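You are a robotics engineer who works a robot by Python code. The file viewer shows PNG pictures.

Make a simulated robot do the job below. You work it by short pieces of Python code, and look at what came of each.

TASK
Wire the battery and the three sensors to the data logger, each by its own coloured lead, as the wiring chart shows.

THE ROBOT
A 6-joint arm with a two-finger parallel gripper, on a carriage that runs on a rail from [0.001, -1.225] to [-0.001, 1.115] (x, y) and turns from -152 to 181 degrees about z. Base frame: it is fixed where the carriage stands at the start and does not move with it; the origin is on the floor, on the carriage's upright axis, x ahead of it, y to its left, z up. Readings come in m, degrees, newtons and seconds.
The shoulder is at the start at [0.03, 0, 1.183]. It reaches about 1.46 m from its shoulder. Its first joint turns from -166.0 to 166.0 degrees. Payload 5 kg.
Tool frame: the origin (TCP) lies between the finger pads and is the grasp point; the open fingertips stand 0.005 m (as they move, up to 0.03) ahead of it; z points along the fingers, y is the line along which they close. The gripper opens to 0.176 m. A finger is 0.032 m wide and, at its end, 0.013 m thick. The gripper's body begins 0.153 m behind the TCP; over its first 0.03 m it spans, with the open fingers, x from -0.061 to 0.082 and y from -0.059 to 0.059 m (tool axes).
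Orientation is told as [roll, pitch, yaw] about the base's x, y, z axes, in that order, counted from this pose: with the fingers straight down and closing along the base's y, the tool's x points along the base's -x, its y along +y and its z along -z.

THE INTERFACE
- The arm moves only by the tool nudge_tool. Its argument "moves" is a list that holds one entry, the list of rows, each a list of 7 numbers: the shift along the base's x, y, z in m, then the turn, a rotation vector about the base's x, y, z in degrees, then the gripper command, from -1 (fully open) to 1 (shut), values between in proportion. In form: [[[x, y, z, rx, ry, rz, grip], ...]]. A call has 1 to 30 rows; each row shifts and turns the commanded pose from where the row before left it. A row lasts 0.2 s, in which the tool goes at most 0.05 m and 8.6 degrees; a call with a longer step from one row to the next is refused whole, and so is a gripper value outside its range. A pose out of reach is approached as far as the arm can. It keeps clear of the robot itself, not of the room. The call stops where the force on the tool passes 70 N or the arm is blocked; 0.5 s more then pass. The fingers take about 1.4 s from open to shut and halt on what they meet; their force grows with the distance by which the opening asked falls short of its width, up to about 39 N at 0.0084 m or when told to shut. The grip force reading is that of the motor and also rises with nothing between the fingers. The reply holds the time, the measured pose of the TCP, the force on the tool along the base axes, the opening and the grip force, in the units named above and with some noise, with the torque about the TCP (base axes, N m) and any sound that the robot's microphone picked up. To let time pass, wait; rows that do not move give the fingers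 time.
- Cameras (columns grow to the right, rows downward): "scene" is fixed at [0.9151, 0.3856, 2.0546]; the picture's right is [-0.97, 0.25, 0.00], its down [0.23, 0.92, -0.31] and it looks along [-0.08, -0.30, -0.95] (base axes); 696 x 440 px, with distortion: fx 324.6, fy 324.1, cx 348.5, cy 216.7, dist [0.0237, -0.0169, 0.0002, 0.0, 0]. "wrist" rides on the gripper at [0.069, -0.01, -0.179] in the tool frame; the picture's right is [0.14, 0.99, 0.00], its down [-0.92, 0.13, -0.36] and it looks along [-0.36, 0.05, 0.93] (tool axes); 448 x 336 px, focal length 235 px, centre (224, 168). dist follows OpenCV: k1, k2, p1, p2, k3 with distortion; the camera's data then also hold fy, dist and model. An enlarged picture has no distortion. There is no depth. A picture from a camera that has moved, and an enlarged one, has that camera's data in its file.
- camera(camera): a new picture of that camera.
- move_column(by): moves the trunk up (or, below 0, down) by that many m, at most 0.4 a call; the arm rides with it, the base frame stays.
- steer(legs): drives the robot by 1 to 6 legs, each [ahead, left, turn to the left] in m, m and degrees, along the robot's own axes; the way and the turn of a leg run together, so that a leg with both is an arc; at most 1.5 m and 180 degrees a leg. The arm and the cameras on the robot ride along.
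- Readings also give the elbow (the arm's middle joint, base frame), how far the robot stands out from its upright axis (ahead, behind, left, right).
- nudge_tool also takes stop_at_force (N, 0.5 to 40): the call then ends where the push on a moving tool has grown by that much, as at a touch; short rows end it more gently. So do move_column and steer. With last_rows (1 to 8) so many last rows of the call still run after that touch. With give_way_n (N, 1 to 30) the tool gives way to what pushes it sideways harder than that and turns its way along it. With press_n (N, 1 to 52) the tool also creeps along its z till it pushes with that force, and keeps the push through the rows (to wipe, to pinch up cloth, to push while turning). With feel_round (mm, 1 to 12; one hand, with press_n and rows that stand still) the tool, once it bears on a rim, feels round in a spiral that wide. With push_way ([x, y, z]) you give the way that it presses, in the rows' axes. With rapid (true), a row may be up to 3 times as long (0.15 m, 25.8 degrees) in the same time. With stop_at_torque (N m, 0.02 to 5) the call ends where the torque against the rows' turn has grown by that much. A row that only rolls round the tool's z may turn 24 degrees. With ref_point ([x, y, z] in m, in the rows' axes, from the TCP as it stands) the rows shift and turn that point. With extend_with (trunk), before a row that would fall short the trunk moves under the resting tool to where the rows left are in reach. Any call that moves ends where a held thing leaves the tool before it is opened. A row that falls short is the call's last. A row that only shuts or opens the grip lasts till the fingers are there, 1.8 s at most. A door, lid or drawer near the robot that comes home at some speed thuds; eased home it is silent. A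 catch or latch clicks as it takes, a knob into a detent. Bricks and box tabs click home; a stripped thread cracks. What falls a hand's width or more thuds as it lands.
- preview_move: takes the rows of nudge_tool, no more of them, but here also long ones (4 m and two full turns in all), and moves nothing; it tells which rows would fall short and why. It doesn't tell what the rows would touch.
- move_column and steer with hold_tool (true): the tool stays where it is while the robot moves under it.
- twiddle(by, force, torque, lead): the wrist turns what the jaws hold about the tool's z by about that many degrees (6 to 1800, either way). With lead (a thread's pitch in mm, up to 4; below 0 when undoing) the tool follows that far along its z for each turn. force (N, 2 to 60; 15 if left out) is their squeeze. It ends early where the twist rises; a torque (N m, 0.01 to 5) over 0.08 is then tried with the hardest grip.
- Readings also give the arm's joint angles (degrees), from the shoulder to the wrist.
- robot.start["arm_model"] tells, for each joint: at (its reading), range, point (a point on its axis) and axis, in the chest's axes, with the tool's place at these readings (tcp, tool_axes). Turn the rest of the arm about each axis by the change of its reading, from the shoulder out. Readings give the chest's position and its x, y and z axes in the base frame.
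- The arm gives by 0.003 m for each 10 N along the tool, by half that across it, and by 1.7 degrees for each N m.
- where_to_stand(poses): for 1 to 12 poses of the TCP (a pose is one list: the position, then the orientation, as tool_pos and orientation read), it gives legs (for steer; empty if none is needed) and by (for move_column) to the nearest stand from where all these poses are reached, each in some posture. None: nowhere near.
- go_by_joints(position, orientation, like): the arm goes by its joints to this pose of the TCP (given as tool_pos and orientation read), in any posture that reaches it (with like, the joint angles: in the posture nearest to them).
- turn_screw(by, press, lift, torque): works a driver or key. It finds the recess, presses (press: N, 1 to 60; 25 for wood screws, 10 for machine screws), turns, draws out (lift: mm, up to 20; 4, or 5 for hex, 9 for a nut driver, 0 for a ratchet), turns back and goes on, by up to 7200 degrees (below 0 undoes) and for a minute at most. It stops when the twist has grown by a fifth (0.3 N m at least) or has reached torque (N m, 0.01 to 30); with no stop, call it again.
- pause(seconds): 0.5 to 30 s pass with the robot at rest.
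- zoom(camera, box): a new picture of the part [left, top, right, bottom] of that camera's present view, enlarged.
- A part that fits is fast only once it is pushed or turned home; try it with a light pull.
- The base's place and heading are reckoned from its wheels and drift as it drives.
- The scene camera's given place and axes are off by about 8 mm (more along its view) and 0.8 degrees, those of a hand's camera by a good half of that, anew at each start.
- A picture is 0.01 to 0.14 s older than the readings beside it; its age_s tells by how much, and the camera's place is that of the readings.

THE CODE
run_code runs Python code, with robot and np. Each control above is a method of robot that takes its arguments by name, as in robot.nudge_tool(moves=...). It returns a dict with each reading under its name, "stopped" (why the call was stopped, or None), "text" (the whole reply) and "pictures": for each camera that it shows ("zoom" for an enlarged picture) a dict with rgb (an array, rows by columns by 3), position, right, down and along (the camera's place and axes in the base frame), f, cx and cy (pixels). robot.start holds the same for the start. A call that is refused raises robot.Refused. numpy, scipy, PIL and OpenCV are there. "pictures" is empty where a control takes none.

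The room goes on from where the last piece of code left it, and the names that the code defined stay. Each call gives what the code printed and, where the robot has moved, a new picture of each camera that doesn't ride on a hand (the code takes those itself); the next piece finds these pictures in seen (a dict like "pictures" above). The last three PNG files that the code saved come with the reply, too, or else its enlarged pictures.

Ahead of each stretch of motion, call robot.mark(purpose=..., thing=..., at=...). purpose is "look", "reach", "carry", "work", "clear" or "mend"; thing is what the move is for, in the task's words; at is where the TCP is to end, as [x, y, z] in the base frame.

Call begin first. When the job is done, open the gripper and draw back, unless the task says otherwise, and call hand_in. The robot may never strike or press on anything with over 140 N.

Request:
begin()

```text
The code runs in /workdir/runs/start0.
time: 0.0
tool_pos: [0.5776, -0.4071, 1.2456]
orientation: [0.0, 0.0, -0.1]
ft_force: [0.7, 0.1, -0.2]
ft_torque: [0.02, 0.01, -0.02]
grip_width: 0.1759
grasp_force: 0.0
joint angles: [36.5, 19.2, 0.0, 101.9, 0.0, 58.9, -36.5]
elbow: [0.2339, -0.1505, 1.7814]
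trunk travel left (down, up): [-0.15, 0.2]
robot x, y, heading: [-0.0029, 0.0014, -0.0]
stands out: [0.647, 0.247, 1.345, 1.455]
chest position: [-0.0005, 0.0005, 1.1822]
chest axes: [[1.0, 0.0, 0.0], [0.0, 1.0, 0.0], [0.0, 0.0, 1.0]]
at 0 s; pictures: scene
```

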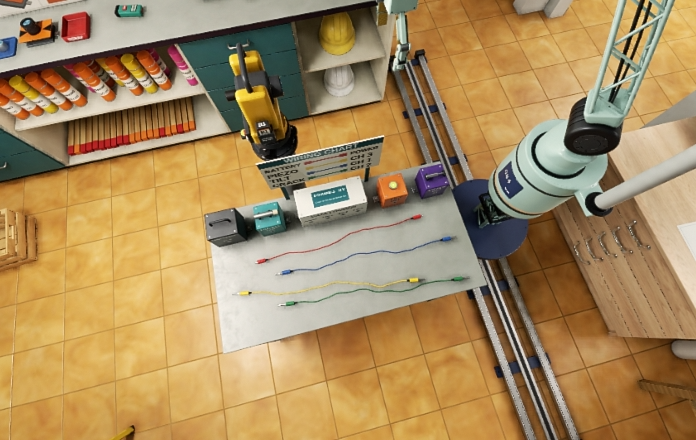

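```python
print(robot.start.keys())
print(robot.start['text'] if 'text' in robot.start else '')
print(robot.start['arm_model'])
from PIL import Image
def sv(p,name): Image.fromarray(p['rgb']).save(name)
z=robot.zoom(camera='scene',box=[250,125,400,220]); sv(z['pictures']['zoom'],'a.png')
print({k:v for k,v in z['pictures']['zoom'].items() if k!='rgb'}, z['pictures']['zoom']['rgb'].shape)
z=robot.zoom(camera='scene',box=[190,130,500,360]); sv(z['pictures']['zoom'],'b.png')
w=robot.camera(camera='wrist'); sv(w['pictures']['wrist'],'c.png')
print({k:v for k,v in w['pictures']['wrist'].items() if k!='rgb'})
```

```text
dict_keys(['stopped', 'text', 'time', 'tool_pos', 'orientation', 'ft_force', 'ft_torque', 'grip_width', 'grasp_force', 'joint angles', 'elbow', 'trunk travel left (down, up)', 'robot x, y, heading', 'stands out', 'chest position', 'chest axes', 'pictures', 'arm_model'])
time: 0.0
tool_pos: [0.5776, -0.4071, 1.2456]
orientation: [0.0, 0.0, -0.1]
ft_force: [0.7, 0.1, -0.2]
ft_torque: [0.02, 0.01, -0.02]
grip_width: 0.1759
grasp_force: 0.0
joint angles: [36.5, 19.2, 0.0, 101.9, 0.0, 58.9, -36.5]
elbow: [0.2339, -0.1505, 1.7814]
trunk travel left (down, up): [-0.15, 0.2]
robot x, y, heading: [-0.0029, 0.0014, -0.0]
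stands out: [0.647, 0.247, 1.345, 1.455]
chest position: [-0.0005, 0.0005, 1.1822]
chest axes: [[1.0, 0.0, 0.0], [0.0, 1.0, 0.0], [0.0, 0.0, 1.0]]
{'at': [36.52, 19.15, 0.0, 101.91, -0.01, 58.94, -36.52], 'range': [[-164.0, 164.0], [-84.0, 118.0], [0.0, 0.0], [2.0, 147.0], [-164.0, 164.0], [-115.0, 115.0], [-172.0, 172.0]], 'point': [[0.03, 0.0, -0.178], [0.03, 0.0, 0.0], [0.0814, -0.0381, 0.1841], [0.2354, -0.1521, 0.5989], [0.3577, -0.2427, 0.5598], [0.5779, -0.4057, 0.3947], [0.5779, -0.4058, 0.3247]], 'axis': [[0.0, 0.0, -1.0], [0.5951, 0.8036, 0.0], [0.0, 0.0, 0.0], [0.5951, 0.8036, 0.0], [0.6884, -0.5098, -0.516], [0.5951, 0.8037, -0.0001], [0.0, -0.0001, -1.0]], 'slides': [False, False, False, False, False, False, False], 'tcp': [0.5779, -0.4058, 0.0617], 'tool_axes': [[-1.0, 0.0, 0.0], [0.0, 1.0, -0.0001], [0.0, -0.0001, -1.0]]}
{'position': array([0.9151, 0.3856, 2.0546]), 'right': array([-0.9692,  0.2464,  0.    ]), 'down': array([ 0.2346,  0.9226, -0.3063]), 'along': array([-0.0755, -0.2969, -0.9519]), 'f': 1506.1, 'cx': 456.4, 'cy': 425.2, 'age_s': 0.112} (441, 696, 3)
{'position': array([ 0.5095, -0.4148,  1.4238]), 'right': array([-0.1362,  0.9907, -0.0021]), 'down': array([0.9232, 0.1277, 0.3627]), 'along': array([ 0.3595,  0.0475, -0.9319]), 'f': 235.3, 'cx': 224.0, 'cy': 168.0, 'age_s': 0.04}
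at 0 s; pictures: a.png, b.png, c.png
```

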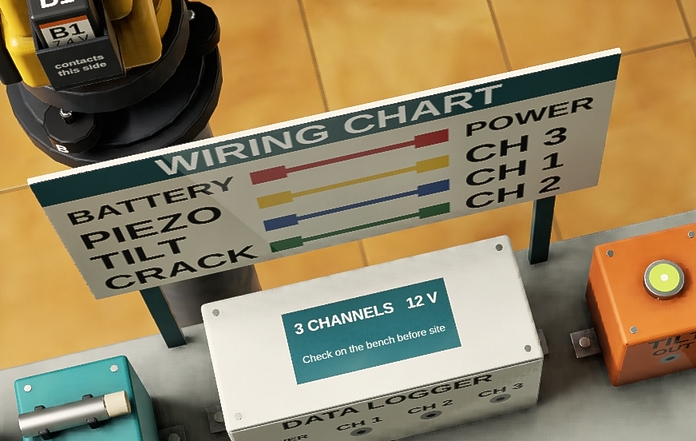

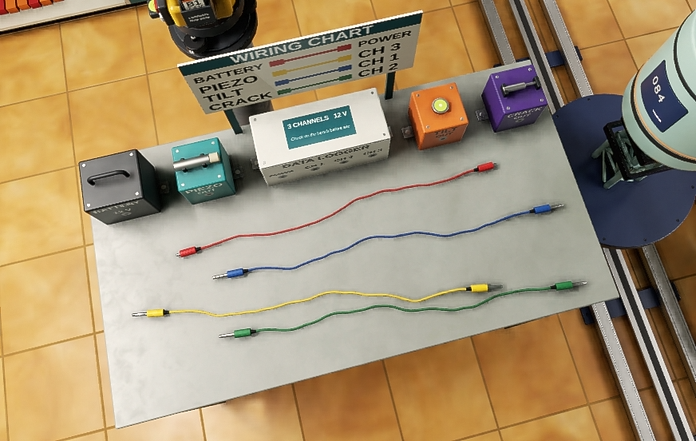

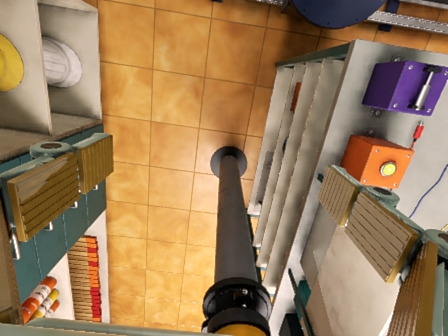

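```python
Z={}
for n,b in dict(a=[200,195,295,255],b=[285,170,380,230],c=[365,155,460,215]).items():
    z=robot.zoom(camera='scene',box=b)['pictures']['zoom']; Z[n]=z; sv(z,n+'.png')
```

```text
at 0 s; pictures: a.png, b.png, c.png
```

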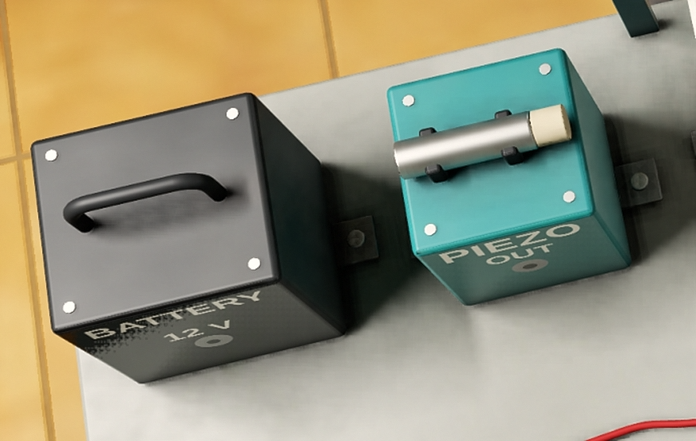

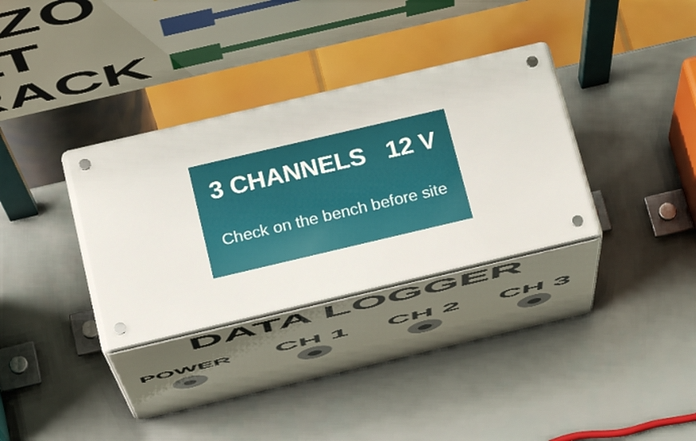

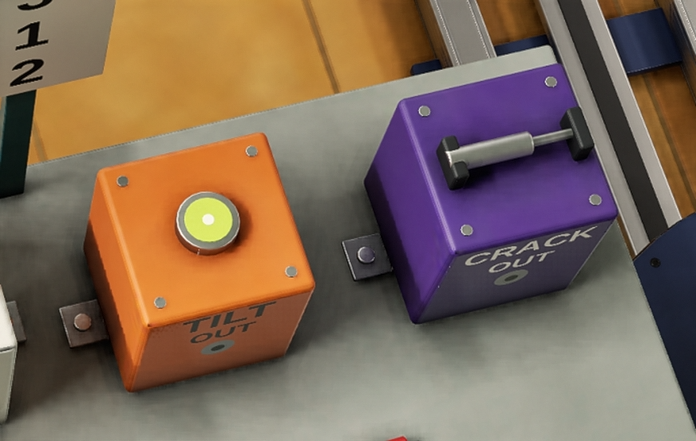

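```python
for n,b in dict(d=[225,250,320,310],e=[385,205,480,265],f=[385,250,480,310]).items():
    z=robot.zoom(camera='scene',box=b)['pictures']['zoom']; Z[n]=z; sv(z,n+'.png')
```

```text
at 0 s; pictures: d.png, e.png, f.png
```

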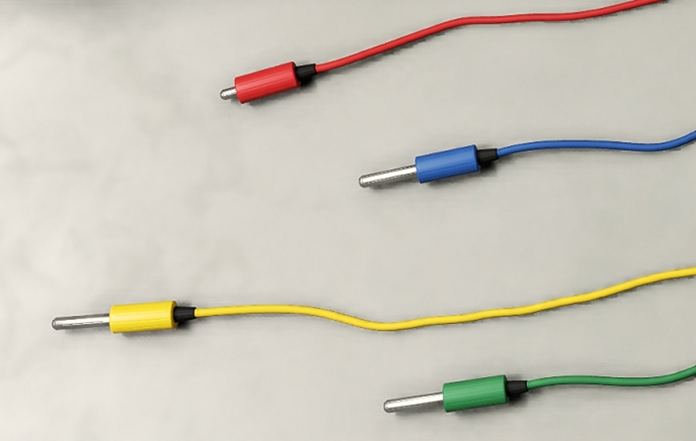

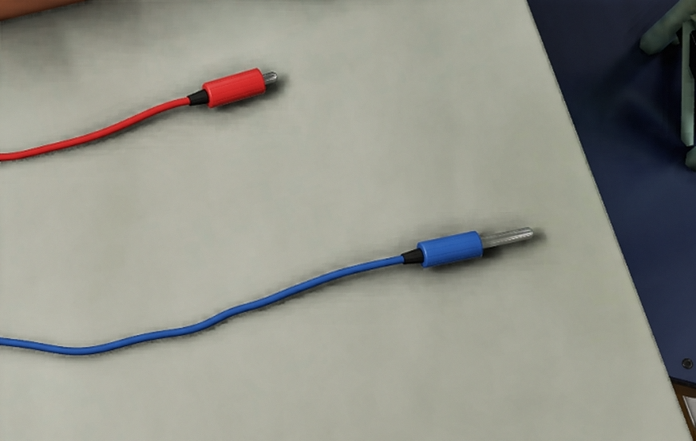

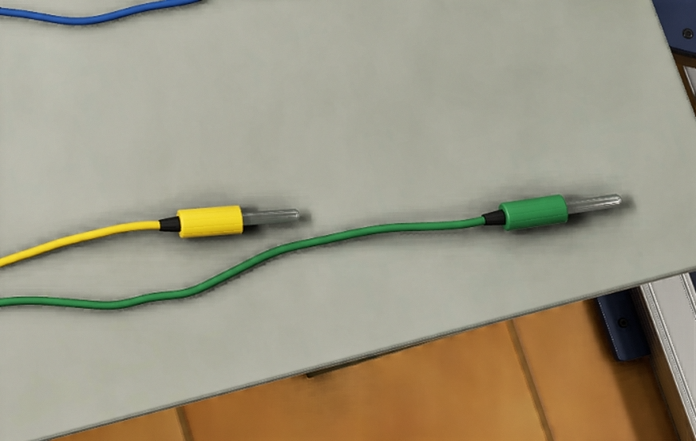

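```python
W0={}
for n,b in dict(a=[336,40,448,124],b=[336,110,448,194],c=[300,0,448,220]).items():
    z=robot.zoom(camera='wrist',box=b)['pictures']['zoom']; W0[n]=z; sv(z,n+'.png'); print(z['rgb'].shape, z['f'],z['cx'],z['cy'])
print(robot.start['pictures']['scene'].keys())
```

```text
(336, 448, 3) 941.3 -448.0 512.0
(336, 448, 3) 941.3 -448.0 232.0
(336, 448, 3) 359.4 105.9 256.6
dict_keys(['position', 'right', 'down', 'along', 'f', 'cx', 'cy', 'fy', 'dist', 'model', 'age_s', 'rgb'])
at 0 s; pictures: a.png, b.png, c.png
```

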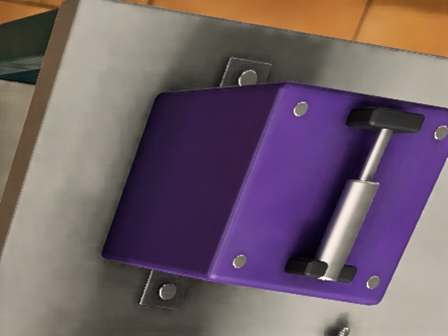

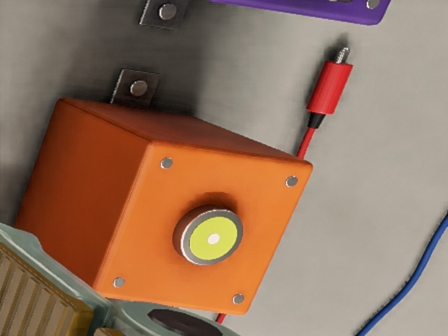

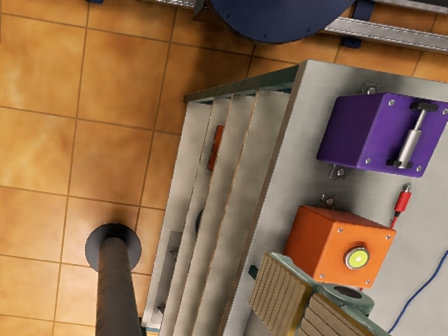

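```python
import cv2
def ray(p,u,v):
    if 'dist' in p:
        K=np.array([[p['f'],0,p['cx']],[0,p['fy'],p['cy']],[0,0,1.]])
        x,y=cv2.undistortPoints(np.array([[[u,v]]],float),K,np.array(p['dist'],float))[0,0]
    else: x,y=(u-p['cx'])/p['f'],(v-p['cy'])/p['f']
    d=x*np.array(p['right'])+y*np.array(p['down'])+np.array(p['along'])
    return np.array(p['position'],float),d/np.linalg.norm(d)
def tri(rs):
    A=np.zeros((3,3));b=np.zeros(3)
    for o,d in rs:
        M=np.eye(3)-np.outer(d,d);A+=M;b+=M@o
    X=np.linalg.solve(A,b)
    return X,[round(float(np.linalg.norm(np.cross(X-o,d))),4) for o,d in rs]
def onz(p,u,v,z):
    o,d=ray(p,u,v);return o+d*(z-o[2])/d[2]
def ony(p,u,v,y):
    o,d=ray(p,u,v);return o+d*(y-o[1])/d[1]
def proj(p,X):
    q=np.array(X)-p['position'];z=q@p['along']
    return np.array([p['cx']+p['f']*(q@p['right'])/z,p['cy']+p['f']*(q@p['down'])/z])
np.set_printoptions(precision=4,suppress=True,linewidth=160)
prs=[('pur -x -y',('c',551,82),('a',301,108)),('pur +x -y',('c',424,111),('a',239,261)),('pur +x +y',('c',467,230),('a',373,283)),('pur -x +y',('c',595,200),('a',441,132)),
('pur tab',('c',366,255),('a',167,291)),('or -x-y',('c',251,151),('b',166,162)),('or +x-y',('c',122,181),('b',118,282)),('or +x+y',('c',160,302),('b',238,299)),('or -x+y',('c',291,271),('b',291,181)),('bubble',('c',208,219),('b',213,239)),('red tip',('e',276,76),('b',346,48)),('red back',('e',190,99),('b',314,127))]
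for n,s,w in prs:
    print(n,*tri([ray(Z[s[0]],*s[1:]),ray(W0[w[0]],*w[1:])]))
```

```text
pur -x -y [ 0.4439 -0.0704  0.9445] [0.0018, 0.0018]
pur +x -y [ 0.5135 -0.0711  0.9448] [0.0027, 0.0027]
pur +x +y [ 0.5143 -0.0022  0.9466] [0.003, 0.003]
pur -x +y [ 0.4449 -0.0017  0.9459] [0.0019, 0.0019]
pur tab [ 0.5367 -0.0368  0.8472] [0.0035, 0.0035]
or -x-y [ 0.6069 -0.072   0.9451] [0.0036, 0.0036]
or +x-y [ 0.6762 -0.0727  0.9458] [0.0047, 0.0047]
or +x+y [ 0.6765 -0.0039  0.9474] [0.0046, 0.0046]
or -x+y [ 0.6075 -0.0033  0.9467] [0.0038, 0.0038]
bubble [ 0.6421 -0.0379  0.955 ] [0.0043, 0.0043]
red tip [0.5427 0.0754 0.8521] [0.0037, 0.0037]
red back [0.5915 0.0763 0.8534] [0.0041, 0.0041]
at 0 s; pictures: none, as the robot has not moved
```

```python
S=robot.start['pictures']['scene']
zt=0.843
for n,uv in dict(tl=(205,215),tr=(441,162),br=(487,284),bl=(224,352)).items(): print('table',n,onz(S,*uv,zt))
print('bottom corners')
for n,(k,u,v) in dict(batL=('a',140,383),batR=('a',346,334),pzL=('a',466,305),pzR=('a',632,265),logL=('b',135,418),logR=('b',592,312),orL=('c',130,391),orR=('c',285,354),puL=('c',416,323),puR=('c',568,287)).items(): print(n,onz(Z[k],u,v,zt))
socks=dict(bat=('a',213,341),piezo=('a',531,266),power=('b',190,382),ch1=('b',315,353),ch2=('b',425,326),ch3=('b',534,300),tilt=('c',217,348),crack=('c',511,278))
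for n,(k,u,v) in socks.items(): print(n,ony(Z[k],u,v,0.008))
pl=dict(redL=('d',(220,95),(237,90),(295,75),(315,70)),blueL=('d',(359,182),(417,170),(476,158),(497,154)),yelL=('d',(52,324),(110,319),(174,315),(195,313)),grL=('d',(384,406),(444,398),(506,390),(527,387)),
redR=('e',(277,76),(264,80),(206,95),(189,100)),blueR=('e',(534,232),(481,243),(421,255),(402,259)),yelR=('f',(299,215),(242,219),(179,223),(159,226)),grR=('f',(621,200),(567,208),(503,216),(483,220)))
for n,(k,*pp) in pl.items():
    P=[onz(Z[k],*q,zt+0.009) for q in pp]
    d=P[0]-P[3]
    print(n,(P[1]+P[2])/2,'ang',np.degrees(np.arctan2(d[1],d[0])).round(1),[np.linalg.norm(P[i]-P[i+1]).round(4) for i in range(3)])
print('dia',np.linalg.norm(onz(Z['f'],210,207,zt+.009)-onz(Z['f'],212,236,zt+.009)),np.linalg.norm(onz(Z['f'],270,211,zt+.009)-onz(Z['f'],271,224,zt+.009)))
```

```text
table tl [ 1.3614 -0.1375  0.843 ]
table tr [ 0.3895 -0.1288  0.843 ]
table br [0.3915 0.3837 0.843 ]
table bl [1.3546 0.3766 0.843 ]
bottom corners
batL [1.3248 0.0048 0.843 ]
batR [1.2172 0.0052 0.843 ]
pzL [1.1538 0.0052 0.843 ]
pzR [1.0654 0.0053 0.843 ]
logL [0.9987 0.0052 0.843 ]
logR [0.7486 0.0077 0.843 ]
orL [0.6795 0.0068 0.843 ]
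orR [0.5922 0.0071 0.843 ]
puL [0.5179 0.0075 0.843 ]
puR [0.4307 0.0079 0.843 ]
bat [1.2698 0.008  0.8927]
piezo [1.1092 0.008  0.8901]
power [0.9643 0.008  0.8895]
ch1 [0.8987 0.008  0.8876]
ch2 [0.8404 0.008  0.8884]
ch3 [0.7822 0.008  0.8879]
tilt [0.6367 0.008  0.8842]
crack [0.4741 0.008  0.8826]
redL [1.1767 0.0994 0.852 ] ang 0.9 [np.float64(0.0088), np.float64(0.0298), np.float64(0.0103)]
blueL [1.0956 0.1625 0.852 ] ang -2.7 [np.float64(0.0293), np.float64(0.0299), np.float64(0.0107)]
yelL [1.2553 0.1994 0.852 ] ang -9.9 [np.float64(0.0284), np.float64(0.0314), np.float64(0.0103)]
grL [1.1033 0.2759 0.852 ] ang -6.9 [np.float64(0.0293), np.float64(0.0303), np.float64(0.0103)]
redR [0.5621 0.077  0.852 ] ang -178.6 [np.float64(0.0074), np.float64(0.0324), np.float64(0.0096)]
blueR [0.4806 0.1886 0.852 ] ang 177.4 [np.float64(0.0287), np.float64(0.0324), np.float64(0.0103)]
yelR [0.6491 0.3053 0.852 ] ang 170.2 [np.float64(0.0287), np.float64(0.0316), np.float64(0.0102)]
grR [0.4906 0.341  0.852 ] ang 173.8 [np.float64(0.0277), np.float64(0.0326), np.float64(0.0104)]
dia 0.014304077159463533 0.00641869942241336
at 0 s; pictures: none, as the robot has not moved
```

```python
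z=robot.zoom(camera='scene',box=[350,0,470,76])['pictures']['zoom']; sv(z,'a.png')
z=robot.zoom(camera='wrist',box=[0,110,224,278])['pictures']['zoom']; sv(z,'b.png')
z=robot.zoom(camera='wrist',box=[224,140,448,308])['pictures']['zoom']; sv(z,'c.png')
print('chart feet',onz(Z['b'],22,216,zt),onz(Z['b'],596,86,zt))
print('chart top',ony(S,256,164,-0.11),ony(S,383,135,-0.11))
print([m for m in dir(robot) if not m.startswith('_')])
```

```text
chart feet [ 1.0349 -0.1219  0.843 ] [ 0.7118 -0.1193  0.843 ]
chart top [ 1.0705 -0.11    1.1892] [ 0.6812 -0.11    1.1926]
['Refused', 'start']
at 0 s; pictures: a.png, b.png, c.png
```

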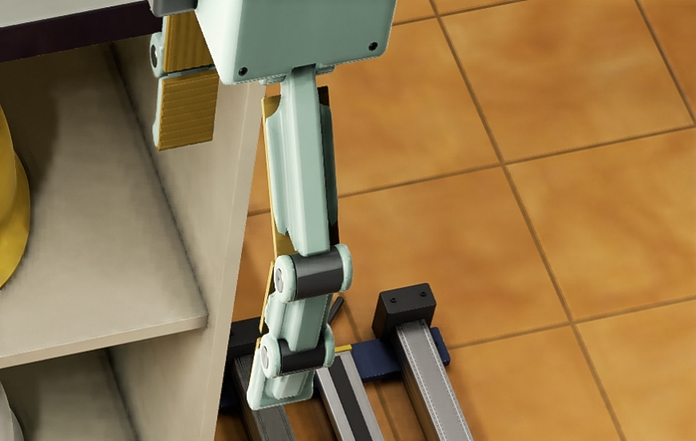

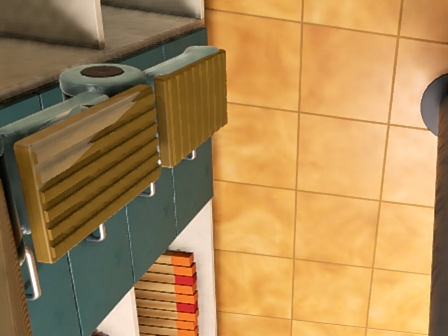

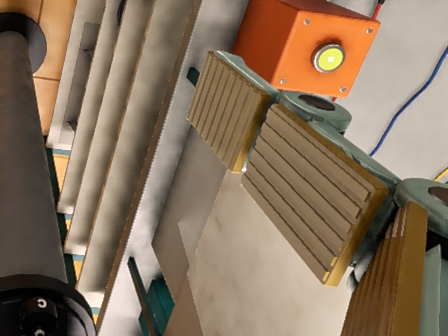

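```python
for i in range(5):
    w=robot.camera(camera='wrist'); p=w['pictures']['wrist']
    print(w.get('tool_pos'),w.get('orientation'),p['position'],p['right'],p['along'])
print(w.keys(), w['text'])
from scipy.spatial.transform import Rotation as Rot, Slerp
R0=np.diag([-1.,1,-1])
def Rof(o): return Rot.from_euler('xyz',o,degrees=True).as_matrix()@R0
def oof(R): return Rot.from_matrix(R@R0.T).as_euler('xyz',degrees=True)
def rv(a,deg): return Rot.from_rotvec(np.array(a,float)/np.linalg.norm(a)*np.radians(deg)).as_matrix()
P0=np.array(robot.start['tool_pos']);Rs=Rof(robot.start['orientation'])
def prev(poses):
    rows=[];p,R=P0,Rs
    for q,Q in poses:
        rows.append([*(np.array(q)-p),*np.degrees(Rot.from_matrix(Q@R.T).as_rotvec()),0.5]);p,R=np.array(q),Q
    print(robot.preview_move(moves=[[list(map(float,r)) for r in rows]])['text'])
prev([([.575,.077,.875],Rof([0,15,0])),([.964,.03,.91],Rof([0,15,90])),([1.165,.1,.875],Rof([0,-15,0])),([1.26,.03,.91],rv([0,1,0],-25)@Rof([0,-15,-90]))])
prev([([1.235,.2,.875],Rof([0,-22,-10])),([1.109,.03,.91],Rof([0,-22,-90])),([.5,.34,.875],Rof([0,15,-6])),([.474,.03,.91],Rof([0,15,90]))])
```

```text
None None [ 0.5095 -0.4148  1.4238] [-0.1362  0.9907 -0.0021] [ 0.3595  0.0475 -0.9319]
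None None [ 0.5095 -0.4148  1.4238] [-0.1362  0.9907 -0.0021] [ 0.3595  0.0475 -0.9319]
None None [ 0.5095 -0.4148  1.4238] [-0.1362  0.9907 -0.0021] [ 0.3595  0.0475 -0.9319]
None None [ 0.5095 -0.4148  1.4238] [-0.1362  0.9907 -0.0021] [ 0.3595  0.0475 -0.9319]
None None [ 0.5095 -0.4148  1.4238] [-0.1362  0.9907 -0.0021] [ 0.3595  0.0475 -0.9319]
dict_keys(['stopped', 'text', 'taken', 'pictures']) taken
every row is in reach
every row is in reach
at 0 s; pictures: scene
```

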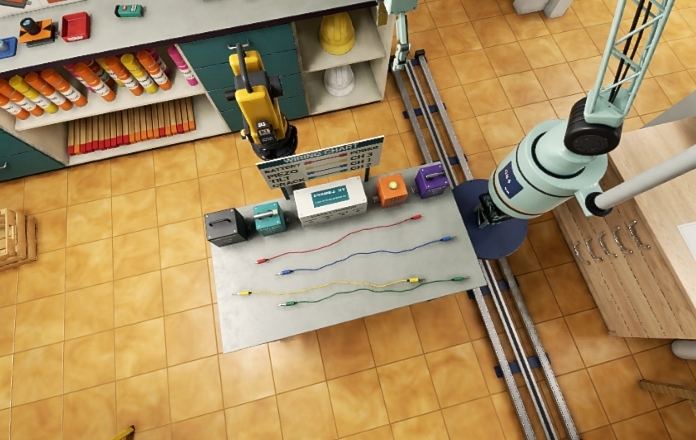

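```python
from scipy.interpolate import CubicSpline
p0w=robot.camera(camera='wrist')['pictures']['wrist']
def camR(p):
    M=np.array([p['right'],p['down'],p['along']],float).T
    U,_,Vt=np.linalg.svd(M);return U@Vt
Rt0=Rof([0,0,0]); MR=Rt0.T@camR(p0w); Mt=np.array([0.069,-0.01,-0.179])
print(MR.T)
def toolpose(p):
    R=camR(p)@MR.T; return np.array(p['position'])-R@Mt,R
def G(w): return 1-2*w/0.176
class C: pass
cur=C(); cur.p,cur.R=toolpose(p0w); cur.g=-1.0
LOG=[]
def plan(pts,R1=None,g1=None,v=0.04,w=7.0,rs=(0,1),gs=(0,1),nmin=3):
    """Bezier through control points pts (last is the goal); turn and grip run on the way."""
    B=np.array([cur.p]+[np.array(q,float) for q in pts]);R1=cur.R if R1 is None else R1
    t=np.linspace(0,1,400)[:,None];Q=[b[None]+0*t for b in B]
    while len(Q)>1: Q=[(1-t)*a+t*b for a,b in zip(Q[:-1],Q[1:])]
    Q=Q[0];s=np.r_[0,np.cumsum(np.linalg.norm(np.diff(Q,axis=0),axis=1))];L=s[-1]
    r=Rot.from_matrix(R1@cur.R.T).as_rotvec();g1=cur.g if g1 is None else g1
    for n in range(nmin,200):
        u=np.arange(n+1)/n;k=np.minimum(1,np.minimum(np.arange(n)+1,n-np.arange(n))/3.);e=np.r_[0,np.cumsum(k)]/k.sum()
        P=np.array([np.interp(e*L,s,Q[:,i]) for i in range(3)]).T if L>1e-7 else np.repeat(B[:1],n+1,0)
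        f=np.clip((e-rs[0])/(rs[1]-rs[0]),0,1);h=np.clip((e-gs[0])/(gs[1]-gs[0]),0,1)
        if np.linalg.norm(np.diff(P,axis=0),axis=1).max()<=v and np.degrees(np.linalg.norm(r))*np.diff(f).max()<=w: break
    return [[*map(float,P[i+1]-P[i]),*map(float,np.degrees(r)*(f[i+1]-f[i])),float(cur.g+(g1-cur.g)*h[i+1])] for i in range(n)]
def wpic():
    return robot.camera(camera='wrist')['pictures']['wrist']
def run(rows,**kw):
    r=robot.nudge_tool(moves=[rows],**kw);LOG.append(r)
    for x in rows:
        cur.p=cur.p+np.array(x[:3]);cur.R=Rot.from_rotvec(np.radians(x[3:6])).as_matrix()@cur.R;cur.g=x[6]
    p,R=toolpose(wpic())
    print('n',len(rows),'t',r['time'],'stop',r['stopped'],'| cmd',cur.p,oof(cur.R).round(1),'| cam',p,oof(R).round(2),'| read',r['tool_pos'],'F',r['ft_force'],'T',r['ft_torque'],'w',r['grip_width'],r['grasp_force'])
    ex=[l for l in r['text'].split('\n') if l.split(':')[0] not in ('time','tool_pos','orientation','ft_force','ft_torque','grip_width','grasp_force','joint angles','elbow','trunk travel left (down, up)','robot x, y, heading','stands out','chest position','chest axes')]
    if ex: print('   ',ex)
    cur.mp,cur.mR=p,R
    if r['stopped'] or 'press_n' in kw or 'give_way_n' in kw: cur.p,cur.R=p,R
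    return r
def wz(box):
    return robot.zoom(camera='wrist',box=list(map(float,box)))['pictures']['zoom']
def up(p,name,k=2):
    Image.fromarray(p['rgb']).resize((p['rgb'].shape[1]*k,p['rgb'].shape[0]*k),Image.BICUBIC).save(name)
goal=[0.595,0.08,0.965]
robot.mark(purpose='reach',thing='red lead, near plug',at=[0.578,0.077,0.875])
rows=plan([[0.56,-0.05,1.25],[0.58,0.08,1.15],goal],Rof([0,15,0]),G(0.036),v=0.048,rs=(0.4,1),gs=(0,0.7))
r=run(rows)
V={}; V[1]=wpic(); up(V[1],'a.png')
```

```text
[[ 0.1362  0.9907  0.0021]
 [-0.9231  0.1277 -0.3627]
 [-0.3595  0.0475  0.9319]]
n 16 t 3.8 stop None | cmd [0.595 0.08  0.965] [ 0. 15. -0.] | cam [0.597  0.0794 0.9641] [ 0.03 15.21  0.3 ] | read [0.5966, 0.0788, 0.9651] F [0.1, -0.2, -0.8] T [0.01, -0.02, -0.04] w 0.0361 0.0
    ["joints allow a turn about the tool's z of: [160.0, -170.0]"]
at 4 s; pictures: scene, a.png
```

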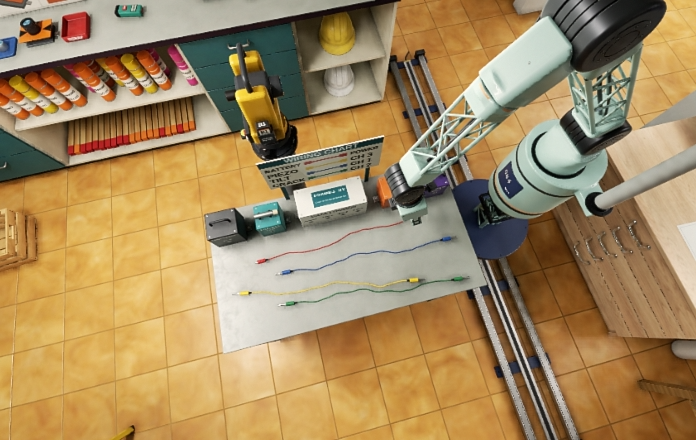

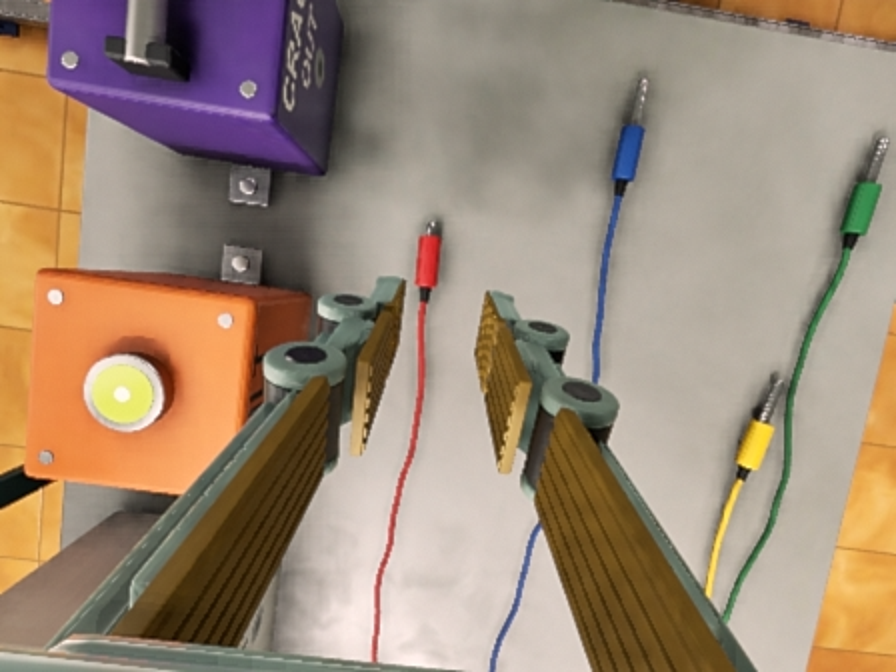

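```python
ZZ={}
ZZ['1a']=wz([170,100,282,184]); up(ZZ['1a'],'a.png')
ZZ['1b']=wz([10,10,178,136]); up(ZZ['1b'],'b.png')
ZZ['1c']=wz([10,120,178,246]); up(ZZ['1c'],'c.png')
print(r['text'])
```

```text
time: 3.8
tool_pos: [0.5966, 0.0788, 0.9651]
orientation: [-0.1, 15.1, 0.3]
ft_force: [0.1, -0.2, -0.8]
ft_torque: [0.01, -0.02, -0.04]
grip_width: 0.0361
grasp_force: 0.0
joint angles: [-6.9, 35.1, 0.0, 118.7, 2.4, 41.3, 4.6]
elbow: [0.4372, 0.0482, 1.688]
joints allow a turn about the tool's z of: [160.0, -170.0]
trunk travel left (down, up): [-0.15, 0.2]
robot x, y, heading: [-0.0029, 0.0014, -0.0]
stands out: [0.743, 0.247, 1.345, 1.455]
chest position: [-0.0006, 0.0005, 1.1823]
chest axes: [[1.0, 0.0, 0.0001], [0.0, 1.0, 0.0], [-0.0001, 0.0, 1.0]]
at 4 s; pictures: a.png, b.png, c.png
```

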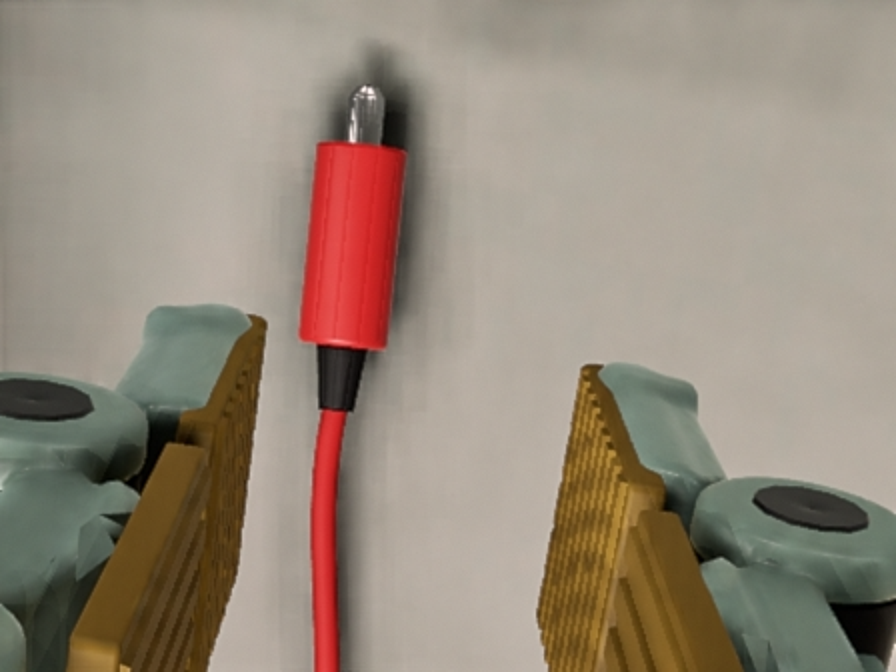

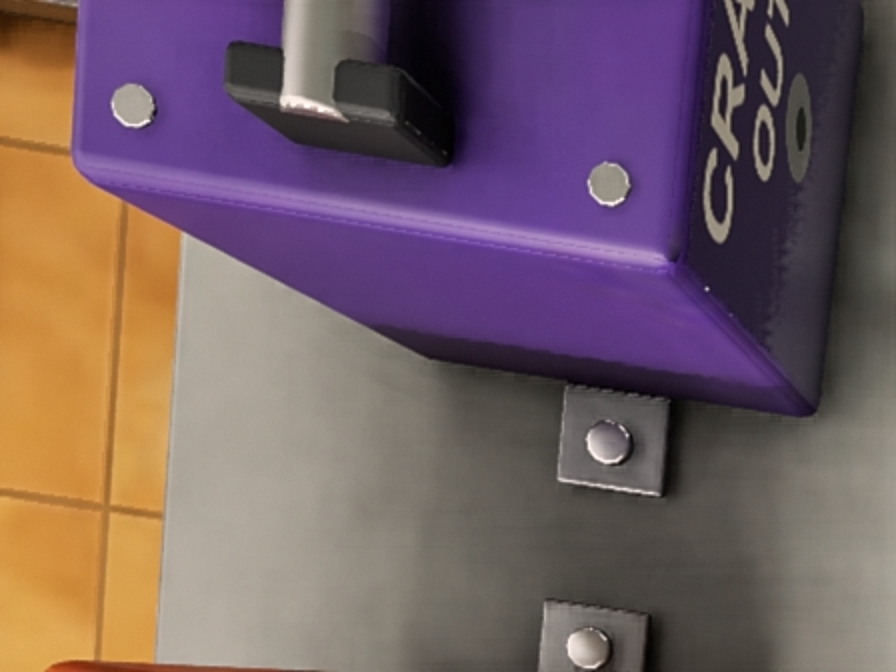

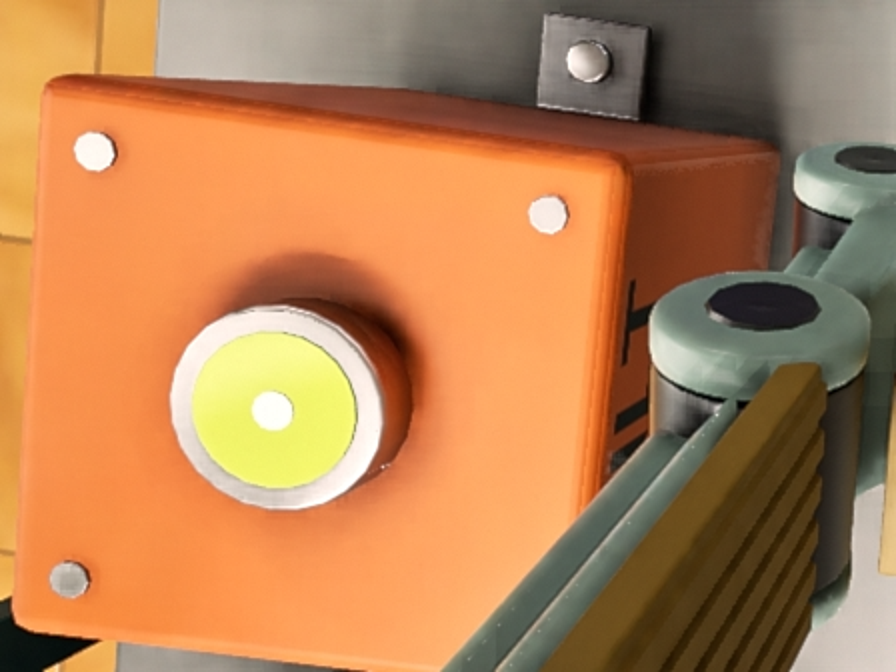

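```python
from scipy.optimize import least_squares
OBS=[]  # (name,pic,u,v,sigma px)
FOB=[]  # finger corner obs: (pic,u,v,sx,sy,width,key)
def ob(n,p,u,v,k=1,s=1.2): OBS.append((n,p,u/k,v/k,s))
for n,s,w in prs[:10]:
    ob(n,Z[s[0]],*s[1:]); ob(n,W0[w[0]],*w[1:])
ob('or tab',W0['b'],139,88)
for n,k,u,v in [('pur +x -y','1b',133,105),('pur +x +y','1b',609,184),('pur tab','1b',608,442),('or tab','1c',588,61),('or -x-y','1c',95,151),('or -x+y','1c',548,214),('or +x-y','1c',70,579),('bubble','1c',272,411),('crack','1b',800,128),
   ('rR tip','1a',368,85),('rR front','1a',362,144),('rR rear','1a',343,346),('rR boot','1a',336,410)]: ob(n,ZZ[k],u,v,2,0.8)
ob('crack',Z['c'],511,278)
ob('rR tip',Z['e'],277,76);ob('rR front',Z['e'],263,81,s=2);ob('rR rear',Z['e'],206,95,s=2);ob('rR boot',Z['e'],189,100)
ob('rR tip',W0['b'],346,47,s=2);ob('rR boot',W0['b'],314,127,s=2)
zb=dict(W0['a']);zb.update(f=235.3*2,cx=224*2,cy=(168-110)*2); zc=dict(zb);zc.update(cx=0,cy=(168-140)*2)
FOB+=[(zb,225,50,1,-1,.176,'open'),(zb,227,125,-1,-1,.176,'open'),(zc,211,51,1,1,.176,'open'),(zc,186,118,-1,1,.176,'open')]
FOB+=[(ZZ['1a'],266/2,320/2,1,-1,.036,'36'),(ZZ['1a'],582/2,366/2,1,1,.036,'36'),(ZZ['1a'],538/2,617/2,-1,1,.036,'36'),(ZZ['1a'],237/2,578/2,-1,-1,.036,'36')]
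CAL=C(); CAL.w=np.zeros(6); CAL.s=np.zeros(6); PT={}
def isS(p): return np.linalg.norm(np.array(p['position'])-S['position'])<1e-3
def vkey(p): return tuple(np.round(p['position'],4))
def corr(p,w=None,s=None,dv=None):
    w=CAL.w if w is None else w; s=CAL.s if s is None else s
    e=s if isS(p) else w; Rc=camR(p); o=np.array(p['position'])+Rc@e[:3]; Rc=Rc@Rot.from_rotvec(e[3:]).as_matrix()
    if dv is not None: o=o+dv[:3]; Rc=Rot.from_rotvec(dv[3:]).as_matrix()@Rc
    q=dict(p);q.update(position=o,right=Rc[:,0],down=Rc[:,1],along=Rc[:,2]);return q
EXTRA=[]
def BA(verbose=True,sp=0.0006,sr=0.1):
    names=[n for n in dict.fromkeys(o[0] for o in OBS) if len({vkey(o[1]) for o in OBS if o[0]==n})>1]
    obs=[o for o in OBS if o[0] in names]
    views=list(dict.fromkeys(vkey(o[1]) for o in obs if not isS(o[1])));fk=list(dict.fromkeys(f[6] for f in FOB))
    X0=[tri([ray(corr(o[1]),o[2],o[3]) for o in obs if o[0]==n])[0] for n in names]
    x0=np.r_[CAL.w,CAL.s,np.zeros(6*len(views)),np.ravel(X0),0.016,0.0,[0.02]*len(fk)]
    a=12+6*len(views);b=a+3*len(names)
    pre=[(names.index(o[0]),-1 if isS(o[1]) else views.index(vkey(o[1]))) for o in obs]
    vp={}
    for o,(i,j) in zip(obs,pre): vp[j]=(np.array(o[1]['position']),camR(o[1]))
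    def res(x):
        w,s=x[:6],x[6:12];D=x[12:a].reshape(-1,6);X=x[a:b].reshape(-1,3);out=[];cp={}
        Rw=Rot.from_rotvec(w[3:]).as_matrix()
        for j,(o,Rc) in vp.items():
            if j<0: cp[j]=(o+Rc@s[:3],Rc@Rot.from_rotvec(s[3:]).as_matrix())
            else: cp[j]=(o+Rc@w[:3]+D[j,:3],Rot.from_rotvec(D[j,3:]).as_matrix()@Rc@Rw)
        for (n,p,u,v,sg),(i,j) in zip(obs,pre):
            q=(X[i]-cp[j][0])@cp[j][1];out+=[(p['cx']+p['f']*q[0]/q[2]-u)/sg,(p['cy']+p['f']*q[1]/q[2]-v)/sg]
        for p,u,v,sx,sy,wd,k in FOB:
            q=(np.array([sx*x[b],sy*(wd/2+x[b+1]),x[b+2+fk.index(k)]])-Mt-MR@w[:3])@(MR@Rw);out+=[(p['cx']+p['f']*q[0]/q[2]-u)/1.5,(p['cy']+p['f']*q[1]/q[2]-v)/1.5]
        P=dict(zip(names,X));ex=[]
        for f in EXTRA: ex+=list(np.ravel(f(P)))
        return np.r_[out,ex,w[:3]/0.004,w[3:]/np.radians(.45),s[:3]/0.008,s[3:]/np.radians(.8),(D[:,:3]/sp).ravel(),(D[:,3:]/np.radians(sr)).ravel(),(x[b]-0.016)/0.001,x[b+1]/0.0005]
    sol=least_squares(res,x0,loss='soft_l1',f_scale=2,x_scale=0.001);x=sol.x
    cov=np.linalg.inv(sol.jac.T@sol.jac);sd=np.sqrt(np.diag(cov))
    CAL.w,CAL.s=x[:6],x[6:12];CAL.dv=dict(zip(views,x[12:a].reshape(-1,6)))
    print('mount(tool)',MR@x[:3],np.degrees(x[3:6]),'sd',sd[:3],np.degrees(sd[3:6]));print('scene',x[6:9],np.degrees(x[9:12]));print('finger',x[b:b+2],dict(zip(fk,x[b+2:].round(4))),sd[b+2:])
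    rr=res(x)
    for i,n in enumerate(names):
        PT[n]=x[a+3*i:a+3*i+3]
        if verbose is True or (verbose and n in verbose): print(n,PT[n],sd[a+3*i:a+3*i+3])
    print('rms',np.sqrt(np.mean(rr[:2*len(obs)]**2)),'bad',[(o[0],pre[i][1],rr[2*i:2*i+2].round(1)) for i,o in enumerate(obs) if np.abs(rr[2*i:2*i+2]).max()>2.5]);print('fres',rr[2*len(obs):2*len(obs)+2*len(FOB)].round(1))
    print('dv',np.abs(x[12:a].reshape(-1,6)[:,:3]).max(0))
EXTRA.append(lambda P:[(P[n][2]-P['pur +x +y'][2])/0.0003 for n in P if n[:4] in('pur ','or -','or +') and 'tab' not in n])
BA()
```

```text
mount(tool) [ 0.0022  0.0027 -0.0008] [ 0.0101  0.2572 -0.4077] sd [0.0005 0.0014 0.0032] [0.1657 0.1363 0.1337]
scene [ 0.0018  0.0011 -0.0044] [ 0.5979 -0.0719 -0.0696]
finger [0.0158 0.    ] {'open': np.float64(0.0021), '36': np.float64(0.0266)} [0.0036 0.0039]
pur -x -y [ 0.4417 -0.0774  0.9587] [0.0012 0.0009 0.0035]
pur +x -y [ 0.51   -0.0778  0.9587] [0.0011 0.0008 0.0035]
pur +x +y [ 0.5101 -0.0096  0.9586] [0.0012 0.0007 0.0035]
pur -x +y [ 0.442  -0.0094  0.9586] [0.0012 0.0009 0.0035]
pur tab [ 0.5331 -0.0439  0.8629] [0.0013 0.0008 0.0037]
or -x-y [ 0.6023 -0.0779  0.9586] [0.0011 0.0007 0.0035]
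or +x-y [ 0.6704 -0.0779  0.9586] [0.0012 0.0008 0.0036]
or +x+y [ 0.6705 -0.0098  0.9587] [0.0012 0.0009 0.0036]
or -x+y [ 0.6023 -0.0099  0.9586] [0.0011 0.0007 0.0035]
bubble [ 0.6365 -0.0439  0.9669] [0.0011 0.0007 0.0036]
or tab [ 0.5791 -0.0436  0.8634] [0.0013 0.0008 0.0037]
crack [ 0.4734 -0.0002  0.8965] [0.0055 0.004  0.0143]
rR tip [0.5375 0.0676 0.865 ] [0.0013 0.0008 0.0039]
rR front [0.5464 0.068  0.8654] [0.0014 0.0008 0.0053]
rR rear [0.5771 0.0693 0.8665] [0.0013 0.0008 0.0049]
rR boot [0.5869 0.0696 0.866 ] [0.0013 0.0008 0.0039]
rms 0.23244593701785105 bad []
fres [-0.1  0.4 -0.2 -0.5 -1.2  0.1  0.8  0.1  0.3 -0.   0.4 -0.4 -0.2  0.4 -0.1 -0.1]
dv [0.0002 0.     0.0001]
at 4 s; pictures: none, as the robot has not moved
```

```python
ez=np.array([0,0,1.]); ZF=0.0268; ZT=0.8583
def gpose(front,ang,tilt,cfg,clear,back=0.0035):
    d=np.array([np.cos(np.radians(ang)),np.sin(np.radians(ang)),0]);t=np.radians(tilt)
    z=d*np.sin(t)-ez*np.cos(t);f=d*np.cos(t)+ez*np.sin(t);x=f if cfg=='B' else -f
    R=np.array([x,np.cross(z,x),z]).T
    fc=np.array(front,float)-back*d;fc[2]=ZT+clear+0.032*np.sin(t)
    return fc-0.016*f-ZF*z,R
gp,gR=gpose(PT['rR front'],182.3,12,'B',0.016)
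print(gp,oof(gR))
cur.p,cur.R=cur.p,cur.R
r=run(plan([gp],gR,G(0.03),v=0.03))
V[2]=wpic(); up(V[2],'a.png')
ZZ['2a']=wz([170,100,282,184]); up(ZZ['2a'],'b.png')
ZZ['2b']=wz([0,0,224,168]); up(ZZ['2b'],'c.png')
```

```text
[0.5711 0.069  0.9038] [ 0.  12.   2.3]
n 4 t 5.0 stop None | cmd [0.5711 0.069  0.9038] [ 0.  12.   2.3] | cam [0.5713 0.0697 0.9031] [ 0.34 12.07  2.47] | read [0.5718, 0.0682, 0.9031] F [0.5, -0.3, -0.2] T [0.0, 0.04, 0.0] w 0.0305 0.0
    ["joints allow a turn about the tool's z of: [170.0, -170.0]"]
at 5 s; pictures: scene, a.png, b.png, c.png
```

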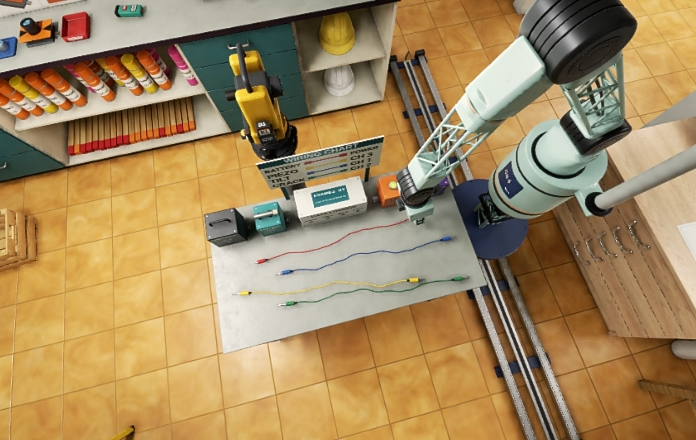

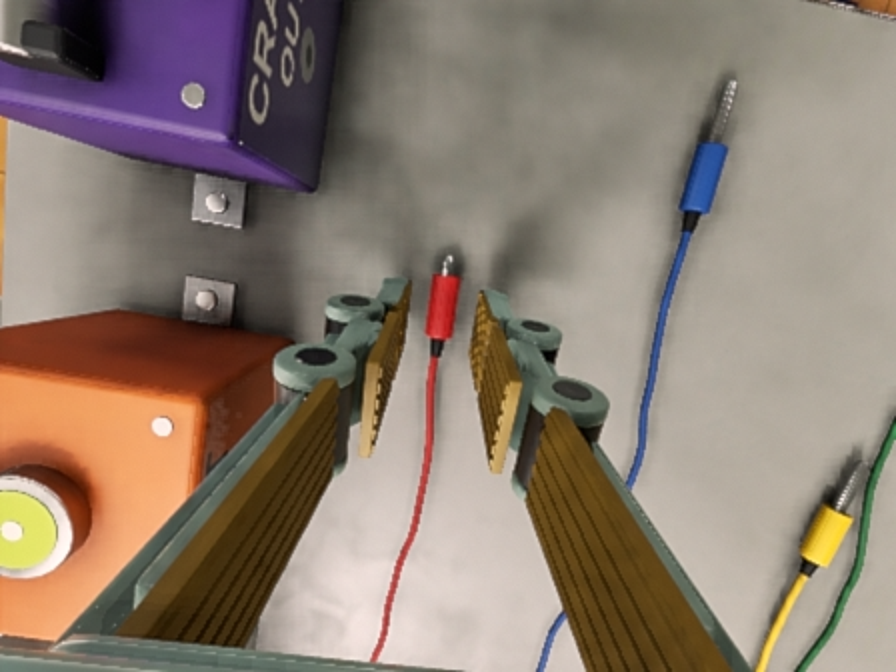

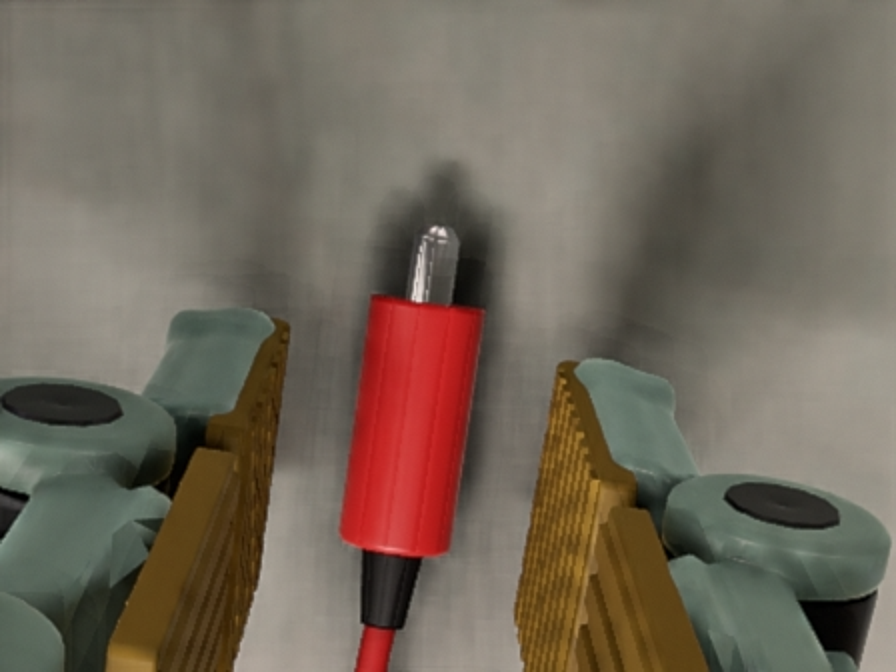

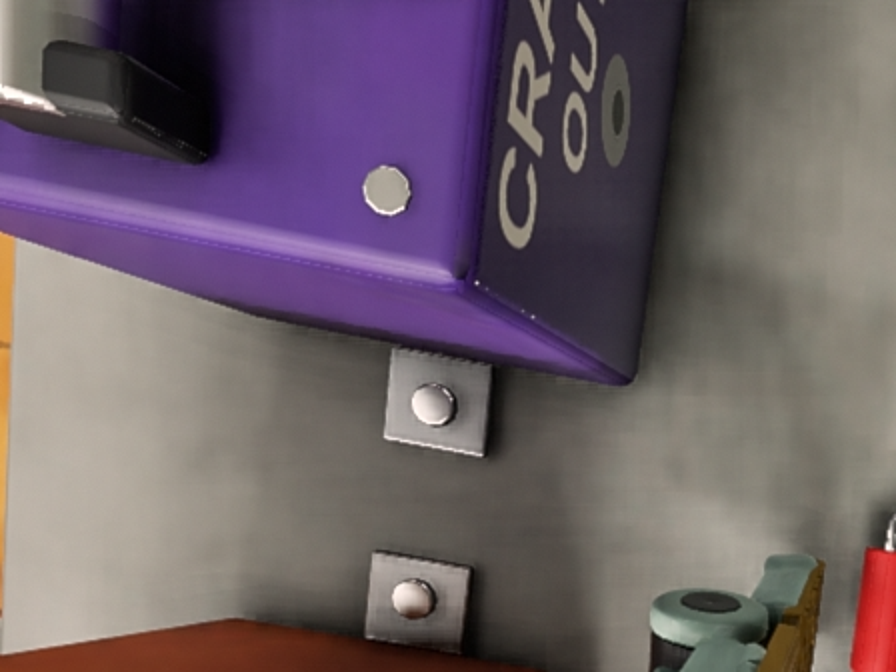

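```python
for n,k,u,v in [('pur +x +y','2b',387,190),('pur tab','2b',433,404),('or tab','2b',413,598),('crack','2b',616,110),('rR tip','2a',439,225),('rR front','2a',428,302),('rR rear','2a',395,550),('rR boot','2a',380,626)]: ob(n,ZZ[k],u,v,2,0.8)
ob('or -x+y',V[2],162,426,2,0.5);ob('bubble',V[2],12,531,2,0.5)
for n,a,b,c in [('bR tip',('e',534,232),(644,75),(733,79)),('bR boot',('e',402,259),(619,195),(688,231)),('yR tip',('f',299,215),(779,375),(863,461)),('yR boot',('f',159,226),(741,478),(805,574))]:
    ob(n,Z[a[0]],*a[1:]);ob(n,V[1],*b,2,0.7);ob(n,V[2],*c,2,0.7)
FOB+=[(ZZ['2a'],290/2,323/2,1,-1,.0303,'36'),(ZZ['2a'],558/2,363/2,1,1,.0303,'36'),(ZZ['2a'],514/2,613/2,-1,1,.0303,'36')]
BA()
```

```text
mount(tool) [ 0.0022  0.0026 -0.0006] [ 0.0318  0.2992 -0.3987] sd [0.0005 0.0013 0.0032] [0.1531 0.1261 0.1286]
scene [ 0.004  -0.0005 -0.0051] [ 0.4754 -0.1285 -0.2587]
finger [0.0158 0.0001] {'open': np.float64(0.0025), '36': np.float64(0.0272)} [0.0035 0.0038]
pur -x -y [ 0.4412 -0.0773  0.9587] [0.001  0.0008 0.0034]
pur +x -y [ 0.5095 -0.0775  0.9586] [0.001  0.0006 0.0034]
pur +x +y [ 0.5095 -0.0093  0.9586] [0.001  0.0005 0.0034]
pur -x +y [ 0.4414 -0.0093  0.9587] [0.0011 0.0008 0.0034]
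pur tab [ 0.5325 -0.0434  0.8628] [0.0011 0.0007 0.0036]
or -x-y [ 0.6018 -0.0775  0.9586] [0.001  0.0006 0.0034]
or +x-y [ 0.6699 -0.0774  0.9585] [0.001  0.0006 0.0035]
or +x+y [ 0.6699 -0.0093  0.9586] [0.0011 0.0008 0.0035]
or -x+y [ 0.6018 -0.0094  0.9586] [0.001  0.0005 0.0034]
bubble [ 0.636  -0.0434  0.9669] [0.001  0.0006 0.0035]
or tab [ 0.5785 -0.0431  0.8632] [0.0011 0.0007 0.0036]
crack [0.4738 0.0008 0.8993] [0.0029 0.0022 0.008 ]
rR tip [0.5371 0.0682 0.8655] [0.0011 0.0006 0.0037]
rR front [0.5462 0.0685 0.8679] [0.0011 0.0006 0.004 ]
rR rear [0.5765 0.0699 0.8672] [0.0011 0.0006 0.0039]
rR boot [0.5863 0.07   0.8662] [0.0011 0.0006 0.0037]
bR tip [0.4341 0.1814 0.8654] [0.0014 0.001  0.0037]
bR boot [0.5047 0.1787 0.8658] [0.0013 0.0009 0.0038]
yR tip [0.602  0.3044 0.8646] [0.0014 0.0012 0.0036]
yR boot [0.6714 0.2929 0.8654] [0.0014 0.0012 0.0036]
rms 0.3624567174687182 bad []
fres [-0.2  0.5 -0.2 -0.5 -1.3  0.2  0.8  0.1  0.1  0.1  0.4 -0.3 -0.2  0.2 -0.3 -0.3  0.5  0.2  0.1 -0.5 -0.1  0.5]
dv [0.0002 0.0003 0.0003]
at 5 s; pictures: none, as the robot has not moved
```

```python
ZF=0.0272;ZT=0.8584
gp,gR=gpose([0.5462,0.0686,0],182.2,12,'B',-0.003)
d=gp-cur.p
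rows=[[*(d*0.5),0,0,0,cur.g]]+[[*(d*0.5/8),0,0,0,cur.g]]*8
r=run([list(map(float,x)) for x in rows],stop_at_force=3)
print('corner z',(cur.mp+ZF*cur.mR[:,2]-0.016*cur.mR[:,0]))
ZZ['3a']=wz([170,100,282,184]); up(ZZ['3a'],'b.png')
```

```text
n 9 t 6.5 stop stopped in row 4: the force on the tool changed by as much as was asked; the commanded pose now lies on the row's line, as far along as the tool got | cmd [0.571  0.0696 0.8853] [ 0.  12.   2.3] | cam [0.5698 0.0693 0.8924] [ 0.25 12.05  2.41] | read [0.5716, 0.0673, 0.8928] F [0.0, -0.4, 0.2] T [0.0, 0.02, 0.0] w 0.0305 0.0
    ["joints allow a turn about the tool's z of: [170.0, -170.0]", "stopped in row 4: the force on the tool changed by as much as was asked; the commanded pose now lies on the row's line, as far along as the tool got"]
corner z [0.5798 0.0699 0.8624]
at 7 s; pictures: scene, b.png
```

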